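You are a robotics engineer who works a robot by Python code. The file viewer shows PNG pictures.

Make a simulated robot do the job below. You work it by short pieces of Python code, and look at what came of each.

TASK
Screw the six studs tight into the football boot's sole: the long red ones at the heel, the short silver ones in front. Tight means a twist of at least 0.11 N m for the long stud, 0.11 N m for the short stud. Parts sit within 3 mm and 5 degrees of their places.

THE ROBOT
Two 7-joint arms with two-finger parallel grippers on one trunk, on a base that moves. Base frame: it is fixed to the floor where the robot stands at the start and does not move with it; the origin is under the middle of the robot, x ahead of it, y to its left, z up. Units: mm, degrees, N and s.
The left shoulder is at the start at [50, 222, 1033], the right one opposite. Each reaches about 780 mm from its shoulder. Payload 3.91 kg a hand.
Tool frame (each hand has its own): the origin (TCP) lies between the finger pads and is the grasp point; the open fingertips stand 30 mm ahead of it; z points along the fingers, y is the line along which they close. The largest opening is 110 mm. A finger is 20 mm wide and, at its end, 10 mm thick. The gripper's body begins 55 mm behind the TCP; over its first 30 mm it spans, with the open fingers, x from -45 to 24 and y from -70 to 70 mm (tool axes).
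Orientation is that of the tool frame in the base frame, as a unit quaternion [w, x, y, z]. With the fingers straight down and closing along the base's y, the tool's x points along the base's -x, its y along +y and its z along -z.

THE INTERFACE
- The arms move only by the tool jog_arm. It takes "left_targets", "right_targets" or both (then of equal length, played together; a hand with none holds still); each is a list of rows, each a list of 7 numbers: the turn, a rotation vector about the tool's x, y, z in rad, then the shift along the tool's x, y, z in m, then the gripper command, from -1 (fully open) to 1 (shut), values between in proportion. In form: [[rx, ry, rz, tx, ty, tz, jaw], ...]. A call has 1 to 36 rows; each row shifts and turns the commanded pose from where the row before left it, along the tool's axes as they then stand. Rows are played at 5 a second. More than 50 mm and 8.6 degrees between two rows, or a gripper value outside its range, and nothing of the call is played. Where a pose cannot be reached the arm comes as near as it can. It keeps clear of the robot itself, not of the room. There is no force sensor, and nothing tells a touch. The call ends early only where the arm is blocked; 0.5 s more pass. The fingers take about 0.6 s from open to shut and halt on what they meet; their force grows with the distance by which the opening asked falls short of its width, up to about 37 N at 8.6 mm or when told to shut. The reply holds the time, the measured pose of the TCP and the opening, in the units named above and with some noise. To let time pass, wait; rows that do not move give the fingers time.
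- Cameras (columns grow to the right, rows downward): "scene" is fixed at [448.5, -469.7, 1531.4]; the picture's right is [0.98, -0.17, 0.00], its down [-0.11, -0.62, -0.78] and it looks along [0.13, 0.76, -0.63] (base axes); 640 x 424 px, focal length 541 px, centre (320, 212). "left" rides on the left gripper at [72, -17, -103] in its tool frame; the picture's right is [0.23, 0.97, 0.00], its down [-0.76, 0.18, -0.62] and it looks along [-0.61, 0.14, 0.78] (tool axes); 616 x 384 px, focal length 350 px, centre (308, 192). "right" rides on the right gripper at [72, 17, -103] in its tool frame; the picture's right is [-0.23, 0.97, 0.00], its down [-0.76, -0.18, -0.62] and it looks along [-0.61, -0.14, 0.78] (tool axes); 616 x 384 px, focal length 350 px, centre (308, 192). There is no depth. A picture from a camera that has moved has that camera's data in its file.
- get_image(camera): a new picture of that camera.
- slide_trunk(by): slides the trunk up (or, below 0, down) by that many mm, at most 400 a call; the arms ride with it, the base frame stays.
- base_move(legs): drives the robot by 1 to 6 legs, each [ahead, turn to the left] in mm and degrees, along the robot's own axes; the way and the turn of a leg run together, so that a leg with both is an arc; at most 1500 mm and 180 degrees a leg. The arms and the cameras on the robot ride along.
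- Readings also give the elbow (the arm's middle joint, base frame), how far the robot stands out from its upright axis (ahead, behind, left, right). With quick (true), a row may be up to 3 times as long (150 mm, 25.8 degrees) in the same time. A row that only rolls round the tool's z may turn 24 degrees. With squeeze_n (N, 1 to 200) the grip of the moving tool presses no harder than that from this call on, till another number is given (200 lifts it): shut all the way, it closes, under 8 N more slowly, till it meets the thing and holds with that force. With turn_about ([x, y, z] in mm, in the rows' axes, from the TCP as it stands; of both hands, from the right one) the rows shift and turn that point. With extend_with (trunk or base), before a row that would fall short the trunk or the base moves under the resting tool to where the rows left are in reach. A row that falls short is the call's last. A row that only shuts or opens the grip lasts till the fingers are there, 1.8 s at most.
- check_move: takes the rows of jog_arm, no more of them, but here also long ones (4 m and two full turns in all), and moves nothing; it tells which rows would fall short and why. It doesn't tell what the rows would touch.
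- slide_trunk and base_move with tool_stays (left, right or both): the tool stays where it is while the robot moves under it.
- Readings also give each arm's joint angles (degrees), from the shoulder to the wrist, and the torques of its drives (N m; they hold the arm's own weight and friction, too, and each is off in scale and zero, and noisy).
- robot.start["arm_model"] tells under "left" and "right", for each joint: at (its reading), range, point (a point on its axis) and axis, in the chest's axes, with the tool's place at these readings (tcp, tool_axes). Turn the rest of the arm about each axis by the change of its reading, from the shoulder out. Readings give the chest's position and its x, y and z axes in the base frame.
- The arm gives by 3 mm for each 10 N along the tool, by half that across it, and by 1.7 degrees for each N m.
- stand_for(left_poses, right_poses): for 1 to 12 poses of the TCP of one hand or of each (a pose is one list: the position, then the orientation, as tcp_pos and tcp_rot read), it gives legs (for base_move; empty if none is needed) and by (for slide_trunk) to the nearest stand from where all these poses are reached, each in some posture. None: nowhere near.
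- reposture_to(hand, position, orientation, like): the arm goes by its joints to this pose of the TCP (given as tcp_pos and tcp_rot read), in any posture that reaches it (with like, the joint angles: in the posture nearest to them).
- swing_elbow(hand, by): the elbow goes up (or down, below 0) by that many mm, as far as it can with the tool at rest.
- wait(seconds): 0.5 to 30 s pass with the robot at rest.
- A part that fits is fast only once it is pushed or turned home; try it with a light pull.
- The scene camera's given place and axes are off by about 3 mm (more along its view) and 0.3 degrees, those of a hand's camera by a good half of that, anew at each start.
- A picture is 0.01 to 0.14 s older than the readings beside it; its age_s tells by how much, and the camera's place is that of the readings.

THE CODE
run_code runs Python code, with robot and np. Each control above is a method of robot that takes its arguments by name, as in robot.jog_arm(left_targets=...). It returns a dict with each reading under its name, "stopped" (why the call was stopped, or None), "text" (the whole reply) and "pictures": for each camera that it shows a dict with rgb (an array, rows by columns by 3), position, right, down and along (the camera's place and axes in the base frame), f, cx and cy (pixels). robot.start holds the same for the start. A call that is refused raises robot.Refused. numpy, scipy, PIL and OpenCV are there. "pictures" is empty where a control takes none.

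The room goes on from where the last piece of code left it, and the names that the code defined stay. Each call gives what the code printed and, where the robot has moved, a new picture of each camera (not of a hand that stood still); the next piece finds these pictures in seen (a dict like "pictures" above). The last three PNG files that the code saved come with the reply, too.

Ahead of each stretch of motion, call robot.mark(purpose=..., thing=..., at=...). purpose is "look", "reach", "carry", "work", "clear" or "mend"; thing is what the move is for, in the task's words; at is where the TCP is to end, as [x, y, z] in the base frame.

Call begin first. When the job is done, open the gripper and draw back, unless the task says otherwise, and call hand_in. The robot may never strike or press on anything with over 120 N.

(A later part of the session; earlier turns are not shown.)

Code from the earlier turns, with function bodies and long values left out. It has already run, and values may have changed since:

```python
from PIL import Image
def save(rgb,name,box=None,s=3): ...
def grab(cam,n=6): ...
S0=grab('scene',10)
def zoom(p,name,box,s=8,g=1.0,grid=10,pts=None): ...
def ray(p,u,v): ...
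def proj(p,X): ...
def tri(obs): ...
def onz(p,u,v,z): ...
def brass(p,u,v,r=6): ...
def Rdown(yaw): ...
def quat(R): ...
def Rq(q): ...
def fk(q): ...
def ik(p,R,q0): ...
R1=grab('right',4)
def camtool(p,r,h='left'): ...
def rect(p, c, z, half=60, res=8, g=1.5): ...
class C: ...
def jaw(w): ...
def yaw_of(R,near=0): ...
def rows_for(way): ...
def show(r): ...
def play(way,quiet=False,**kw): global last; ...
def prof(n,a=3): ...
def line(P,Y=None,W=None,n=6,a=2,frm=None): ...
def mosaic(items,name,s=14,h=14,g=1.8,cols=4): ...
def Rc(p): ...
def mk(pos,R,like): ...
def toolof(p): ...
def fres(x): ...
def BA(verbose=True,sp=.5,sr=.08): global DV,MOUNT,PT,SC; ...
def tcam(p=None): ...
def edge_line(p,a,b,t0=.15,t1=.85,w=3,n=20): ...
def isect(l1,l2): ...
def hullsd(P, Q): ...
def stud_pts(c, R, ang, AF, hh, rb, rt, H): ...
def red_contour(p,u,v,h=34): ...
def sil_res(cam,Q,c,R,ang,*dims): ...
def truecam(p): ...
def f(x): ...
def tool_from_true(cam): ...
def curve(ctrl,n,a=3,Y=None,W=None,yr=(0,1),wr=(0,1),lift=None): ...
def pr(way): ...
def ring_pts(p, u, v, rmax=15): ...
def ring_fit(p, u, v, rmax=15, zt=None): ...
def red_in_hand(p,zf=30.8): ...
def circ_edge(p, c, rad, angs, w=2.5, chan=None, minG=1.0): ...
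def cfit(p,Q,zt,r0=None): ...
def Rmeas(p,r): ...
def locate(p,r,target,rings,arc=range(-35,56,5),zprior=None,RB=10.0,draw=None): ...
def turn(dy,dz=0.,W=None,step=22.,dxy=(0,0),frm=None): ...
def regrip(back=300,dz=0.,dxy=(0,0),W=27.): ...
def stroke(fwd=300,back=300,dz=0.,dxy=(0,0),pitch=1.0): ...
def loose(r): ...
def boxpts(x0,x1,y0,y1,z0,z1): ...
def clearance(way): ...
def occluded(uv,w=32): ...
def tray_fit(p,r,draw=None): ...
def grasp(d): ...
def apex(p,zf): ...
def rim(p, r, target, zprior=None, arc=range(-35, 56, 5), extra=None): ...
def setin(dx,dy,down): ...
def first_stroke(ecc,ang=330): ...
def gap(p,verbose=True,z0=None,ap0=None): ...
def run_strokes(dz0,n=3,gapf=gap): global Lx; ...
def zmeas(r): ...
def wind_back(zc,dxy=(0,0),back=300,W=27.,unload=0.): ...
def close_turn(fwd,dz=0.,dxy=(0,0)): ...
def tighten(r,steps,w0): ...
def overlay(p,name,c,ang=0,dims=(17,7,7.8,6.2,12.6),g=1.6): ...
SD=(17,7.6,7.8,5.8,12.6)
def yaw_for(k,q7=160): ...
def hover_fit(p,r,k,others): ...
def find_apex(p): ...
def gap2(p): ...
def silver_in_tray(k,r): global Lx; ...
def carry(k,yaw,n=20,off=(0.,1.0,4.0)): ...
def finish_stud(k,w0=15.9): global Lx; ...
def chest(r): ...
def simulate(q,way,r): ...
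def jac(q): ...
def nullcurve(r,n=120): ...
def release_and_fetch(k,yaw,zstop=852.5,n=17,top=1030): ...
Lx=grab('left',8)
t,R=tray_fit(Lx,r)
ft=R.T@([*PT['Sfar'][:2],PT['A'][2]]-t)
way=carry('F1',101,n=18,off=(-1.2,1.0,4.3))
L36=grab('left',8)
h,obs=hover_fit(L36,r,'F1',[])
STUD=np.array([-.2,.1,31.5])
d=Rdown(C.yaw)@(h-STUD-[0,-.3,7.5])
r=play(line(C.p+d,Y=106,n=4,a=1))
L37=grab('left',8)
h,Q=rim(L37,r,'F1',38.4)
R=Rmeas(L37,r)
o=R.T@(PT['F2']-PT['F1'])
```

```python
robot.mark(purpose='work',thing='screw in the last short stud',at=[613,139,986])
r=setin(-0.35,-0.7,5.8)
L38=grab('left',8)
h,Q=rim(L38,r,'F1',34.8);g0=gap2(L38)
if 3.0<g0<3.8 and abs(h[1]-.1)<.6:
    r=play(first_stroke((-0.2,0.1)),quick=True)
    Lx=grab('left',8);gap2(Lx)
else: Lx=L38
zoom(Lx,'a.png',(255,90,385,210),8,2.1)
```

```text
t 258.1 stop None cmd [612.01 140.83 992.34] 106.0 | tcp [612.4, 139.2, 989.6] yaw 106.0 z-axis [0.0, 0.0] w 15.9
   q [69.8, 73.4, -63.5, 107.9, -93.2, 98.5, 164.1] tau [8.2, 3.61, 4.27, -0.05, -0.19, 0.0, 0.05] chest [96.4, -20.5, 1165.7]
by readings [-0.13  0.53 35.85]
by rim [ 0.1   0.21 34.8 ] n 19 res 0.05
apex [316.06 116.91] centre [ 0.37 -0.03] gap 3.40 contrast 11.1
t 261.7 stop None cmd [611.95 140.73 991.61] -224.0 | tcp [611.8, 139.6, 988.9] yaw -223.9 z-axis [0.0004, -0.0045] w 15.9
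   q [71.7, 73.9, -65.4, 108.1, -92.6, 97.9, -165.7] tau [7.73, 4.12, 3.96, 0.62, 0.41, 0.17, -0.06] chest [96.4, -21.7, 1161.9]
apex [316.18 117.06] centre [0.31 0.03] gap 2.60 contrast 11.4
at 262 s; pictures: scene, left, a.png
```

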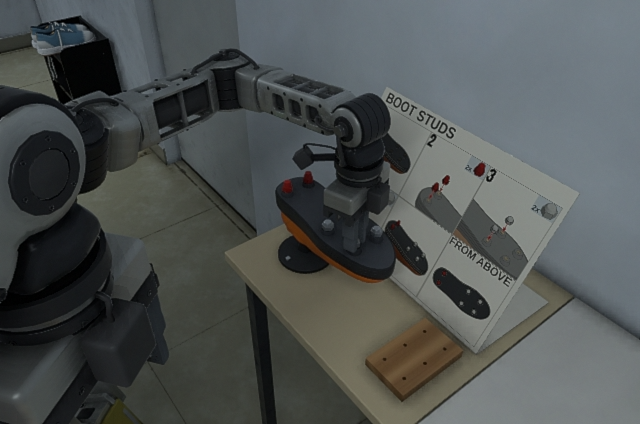

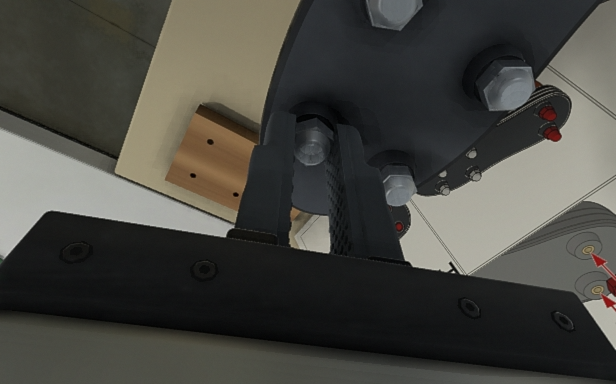

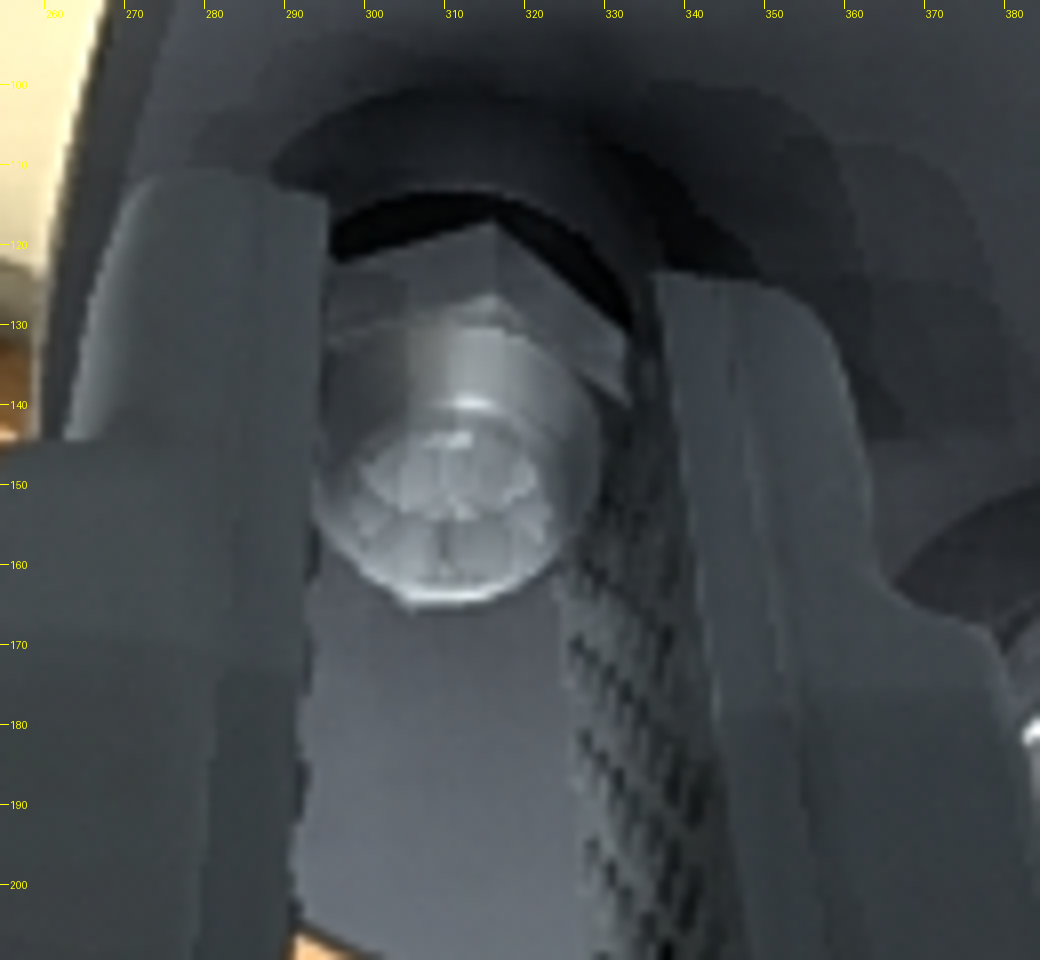

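```python
C.zoff=4.5
r=finish_stud('F1');print(r['left_elbow'])
Lx=grab('left',6)
zoom(Lx,'a.png',(255,90,385,210),8,2.1)
```

```text
t 265.3 stop None cmd [612.16 140.66 992.62] 76.0 | tcp [611.5, 139.2, 989.1] yaw 76.4 z-axis [0.0028, -0.0003] w 26.6
   q [70.0, 73.6, -64.0, 108.2, -93.3, 98.1, 134.8] tau [9.09, 4.52, 5.19, 0.58, -0.03, -0.15, 0.01] chest [95.8, -21.0, 1164.8]
   z true 987.7
   stud in tool [ 0.06 -0.29 31.9 ] zoff 4.8
t 268.9 stop None cmd [612.16 140.66 991.96] -224.0 | tcp [611.9, 139.5, 988.5] yaw -223.9 z-axis [0.003, -0.0034] w 16.0
   q [71.7, 73.8, -65.6, 108.0, -92.8, 97.8, -165.8] tau [8.96, 3.74, 4.64, 0.19, 0.04, 0.01, -0.05] chest [96.4, -21.5, 1163.1]
apex [316.17 116.33] centre [ 0.64 -0.05] gap 1.90 contrast 11.6
t 272.5 stop None cmd [612.16 140.66 992.48] 76.0 | tcp [612.4, 139.0, 987.1] yaw 76.6 z-axis [0.0025, -0.0031] w 26.9
   q [70.4, 73.8, -64.4, 108.2, -93.2, 97.8, 134.8] tau [9.23, 3.72, 4.85, 0.1, -0.03, -0.05, -0.06] chest [97.3, -20.5, 1164.4]
   z true 986.4
   stud in tool [-0.38  0.03 31.3 ] zoff 5.6
t 276.5 stop None cmd [612.16 140.66 992.94] -224.0 | tcp [612.4, 138.9, 987.4] yaw -223.9 z-axis [0.0045, 0.0004] w 15.9
   q [71.4, 73.8, -65.9, 108.2, -93.2, 97.4, -165.6] tau [8.35, 2.41, 4.38, 0.82, 0.15, -0.4, -0.05] chest [96.0, -21.1, 1166.1]
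apex [315.89 116.98] centre [ 0.32 -0.1 ] gap 1.40 contrast 12.2
t 280.1 stop None cmd [612.16 140.66 992.87] 76.0 | tcp [613.1, 140.2, 986.8] yaw 76.2 z-axis [0.0009, -0.0044] w 26.8
   q [69.1, 73.6, -63.0, 108.0, -93.3, 98.2, 134.3] tau [10.13, 4.35, 5.2, 0.57, 0.07, 0.02, 0.03] chest [97.5, -20.7, 1163.9]
   z true 986.3
   stud in tool [-1.3  -0.17 31.83] zoff 6.2
t 283.7 stop None cmd [612.16 140.66 992.2 ] -224.0 | tcp [612.6, 139.7, 986.6] yaw -223.5 z-axis [0.0007, 0.0019] w 16.0
   q [70.4, 73.6, -64.8, 108.2, -93.4, 97.8, -165.3] tau [9.55, 3.01, 5.17, 0.96, 0.24, -0.53, -0.03] chest [97.3, -21.3, 1165.7]
apex [315.61 118.35] centre [-0.32 -0.06] gap 0.80 contrast 12.2
t 287.4 stop None cmd [612.16 140.66 993.03] 76.0 | tcp [612.7, 138.0, 988.9] yaw 76.5 z-axis [0.0028, -0.0003] w 26.8
   q [68.7, 73.6, -62.3, 108.3, -93.5, 98.3, 134.7] tau [9.23, 3.98, 4.76, 0.33, -0.04, -0.11, -0.07] chest [97.3, -21.2, 1163.8]
   z true 988.7
   stud in tool [-1.01  0.13 34.9 ] zoff 5.0
t 290.6 stop None cmd [612.16 140.66 990.91] -119.0 | tcp [612.1, 138.1, 985.8] yaw -118.7 z-axis [0.002, -0.0034] w 15.7
   q [69.9, 73.7, -64.5, 108.2, -93.4, 97.3, -60.4] tau [9.06, 4.69, 4.92, 0.57, -0.1, -0.07, -0.18] chest [97.4, -21.4, 1165.8]
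apex [315.58 120.07] centre [-1.08  0.12] gap 0.50 contrast 12.7
t 291.4 stop None cmd [612.16 140.66 990.91] -129.0 | tcp [612.0, 138.2, 985.8] yaw -128.3 z-axis [-0.0009, -0.0027] w 15.7
   q [69.8, 73.6, -64.4, 108.2, -93.4, 97.5, -70.0] tau [10.37, 3.9, 5.71, 0.29, -0.05, -0.02, -0.2] chest [97.6, -21.3, 1165.8]
t 292.8 stop None cmd [612.16 140.66 990.91] -139.0 | tcp [612.2, 138.5, 985.8] yaw -138.1 z-axis [-0.0012, -0.0026] w 16.2
   q [69.7, 73.5, -64.2, 108.1, -93.4, 97.7, -79.7] tau [11.22, 2.65, 5.67, 1.03, 0.22, -0.36, -0.47] chest [97.6, -21.2, 1165.8]
extra 20
[446.8, 370.0, 1140.0]
at 293 s; pictures: scene, left, a.png
```

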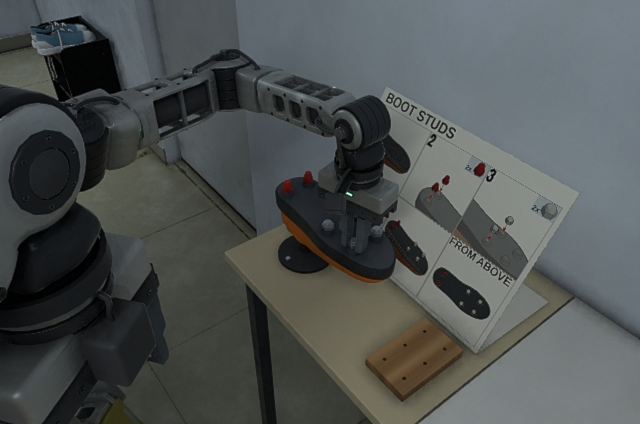

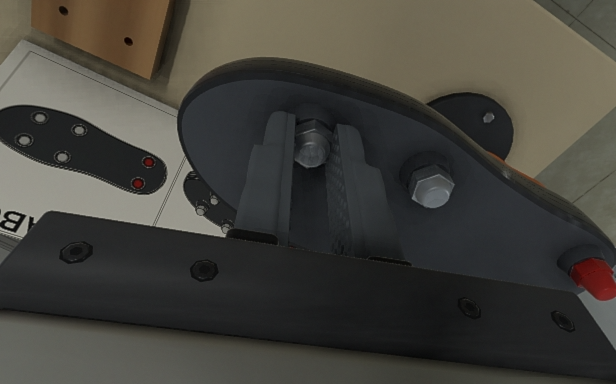

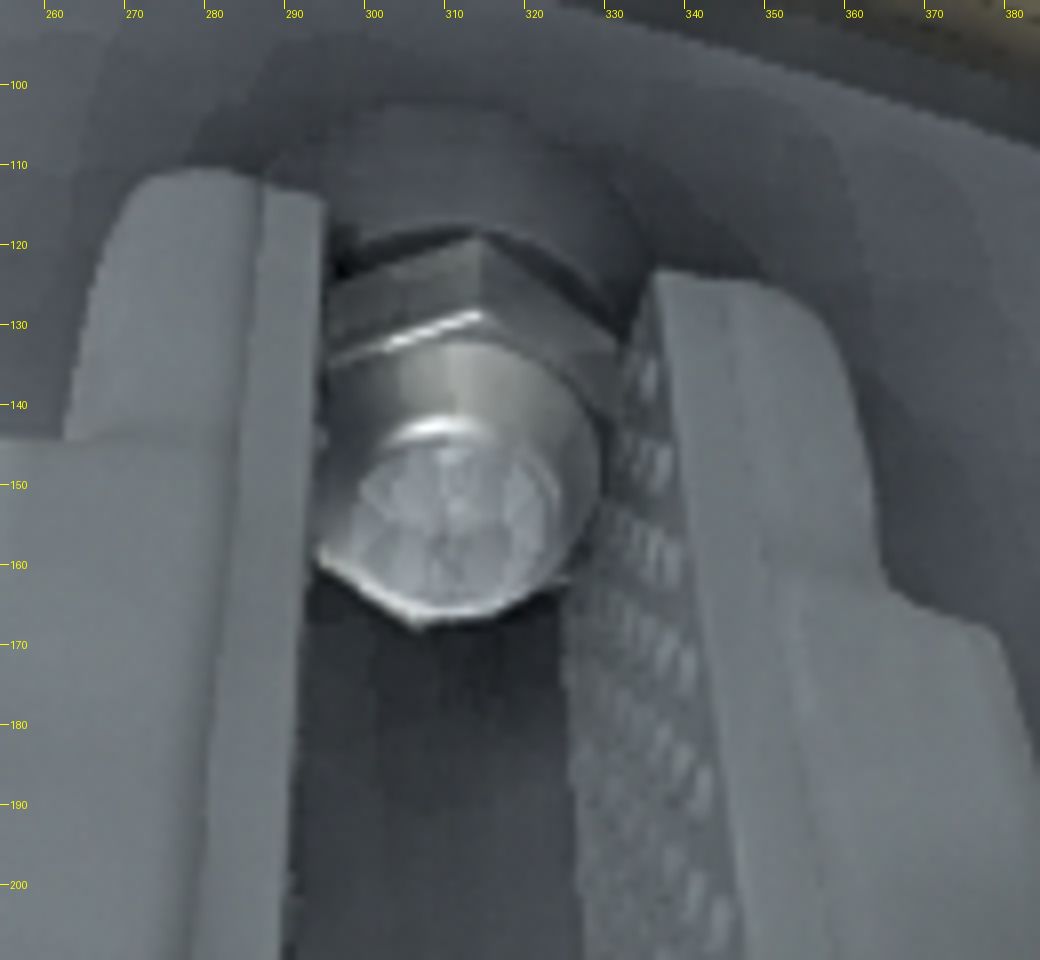

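```python
p=C.p.copy();way=[(p,C.yaw,30.)];w0=C.w;C.w=30.
way+=curve([[*p[:2],1020],[*p[:2],1060],[575,130,1090],[535,125,1095]],n=10,a=2,W=110.,wr=(.35,1));C.w=w0
print(robot.check_move(left_targets=rows_for(way))['text'])
robot.mark(purpose='clear',thing='boot with its six studs',at=[535,125,1090])
r=play(way)
LE=grab('left',8);SE=grab('scene',10)
zoom(LE,'a.png',(60,20,616,290),2.6,1.7,grid=0)
zoom(SE,'b.png',(260,160,410,290),8,1.8,grid=0)
d=np.abs(SE['rgb']/SE['rgb'][300:420,480:640].mean()-S0['rgb']/S0['rgb'][300:420,480:640].mean()).mean(2)
Image.fromarray(np.clip(d*500,0,255).astype(np.uint8)).resize((1280,848)).save('c.png')
```

```text
every row is in reach
t 296.2 stop None cmd [ 535.  125. 1095.] -139.0 | tcp [534.6, 121.1, 1088.5] yaw -138.8 z-axis [0.0026, -0.0012] w 109.8
   q [82.8, 74.0, -57.5, 121.7, -77.8, 112.6, -64.2] tau [7.96, 2.63, 3.93, -0.66, -0.06, -0.17, -0.04] chest [97.5, -21.3, 1166.0]
at 296 s; pictures: scene, left, a.png, b.png, c.png
```

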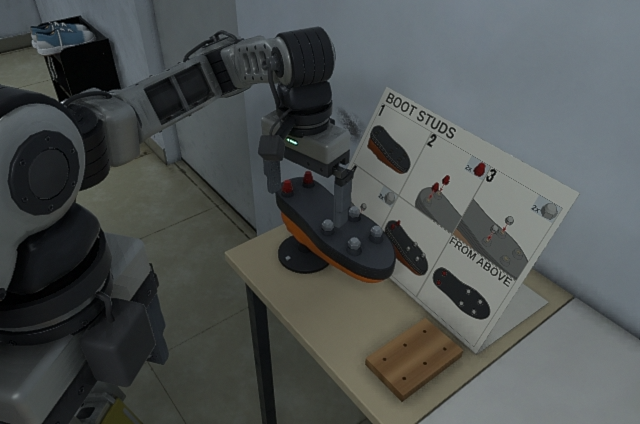

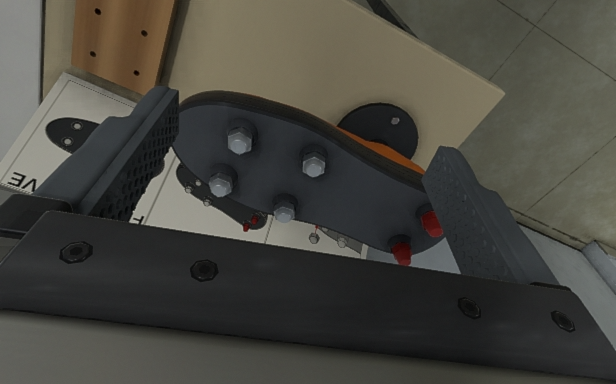

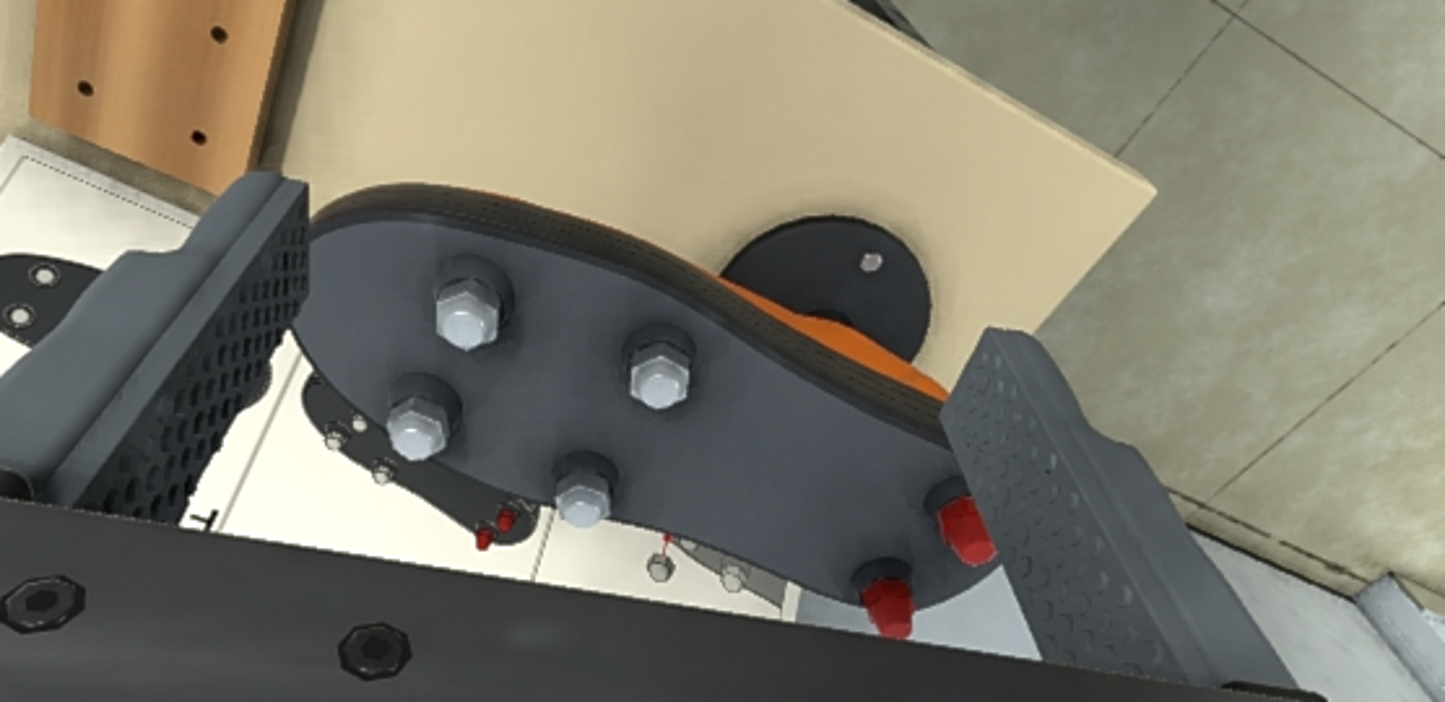

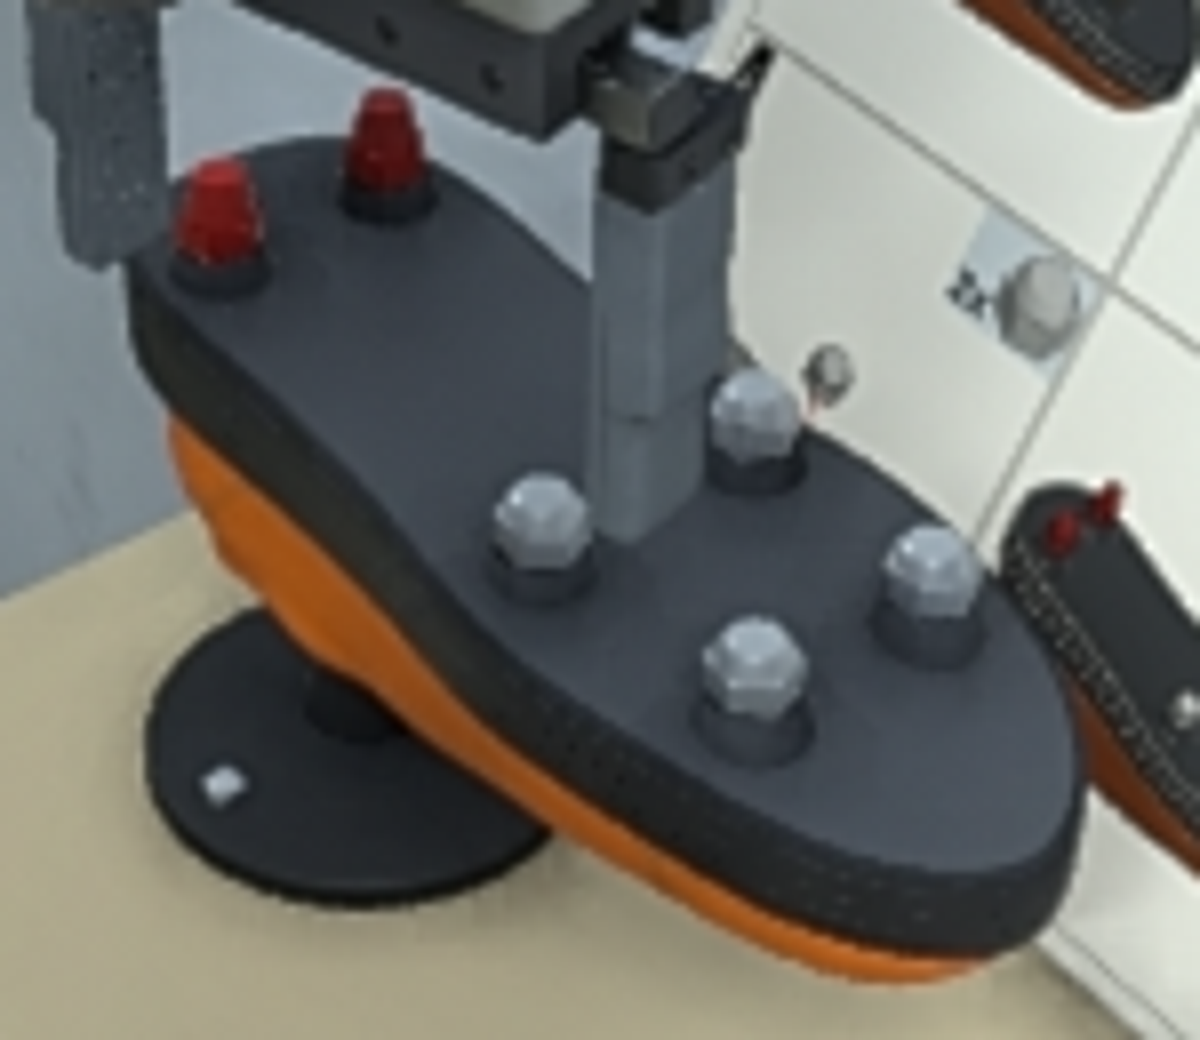

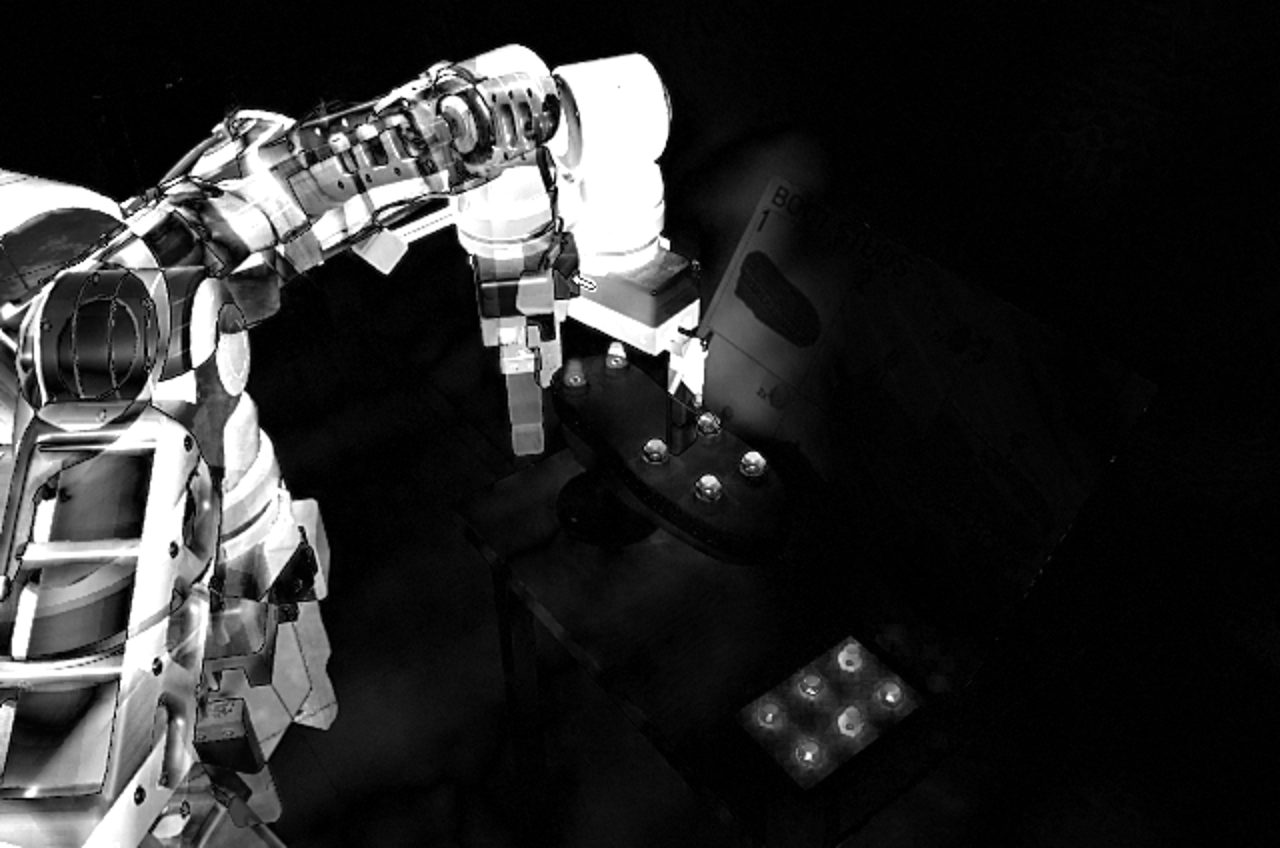

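```python
RE=grab('right',4)
Image.fromarray(np.clip(np.vstack([R1['rgb'],RE['rgb']])*1.4,0,255).astype(np.uint8)).save('a.png')
print(R1['position'],RE['position'])
```

```text
[ 284.1 -211.1 1323.1] [ 284.6 -211.5 1322.8]
at 296 s; pictures: a.png
```

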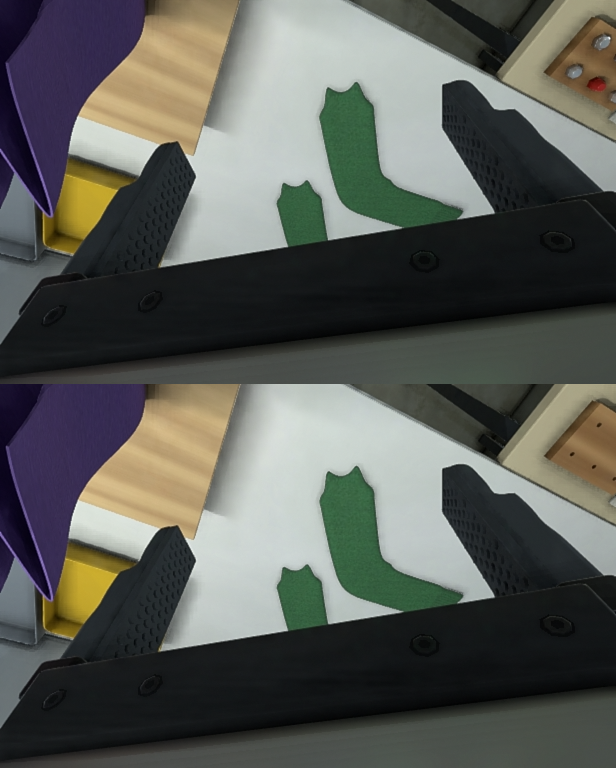

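Request:
hand_in()

```text
Handed in.
```

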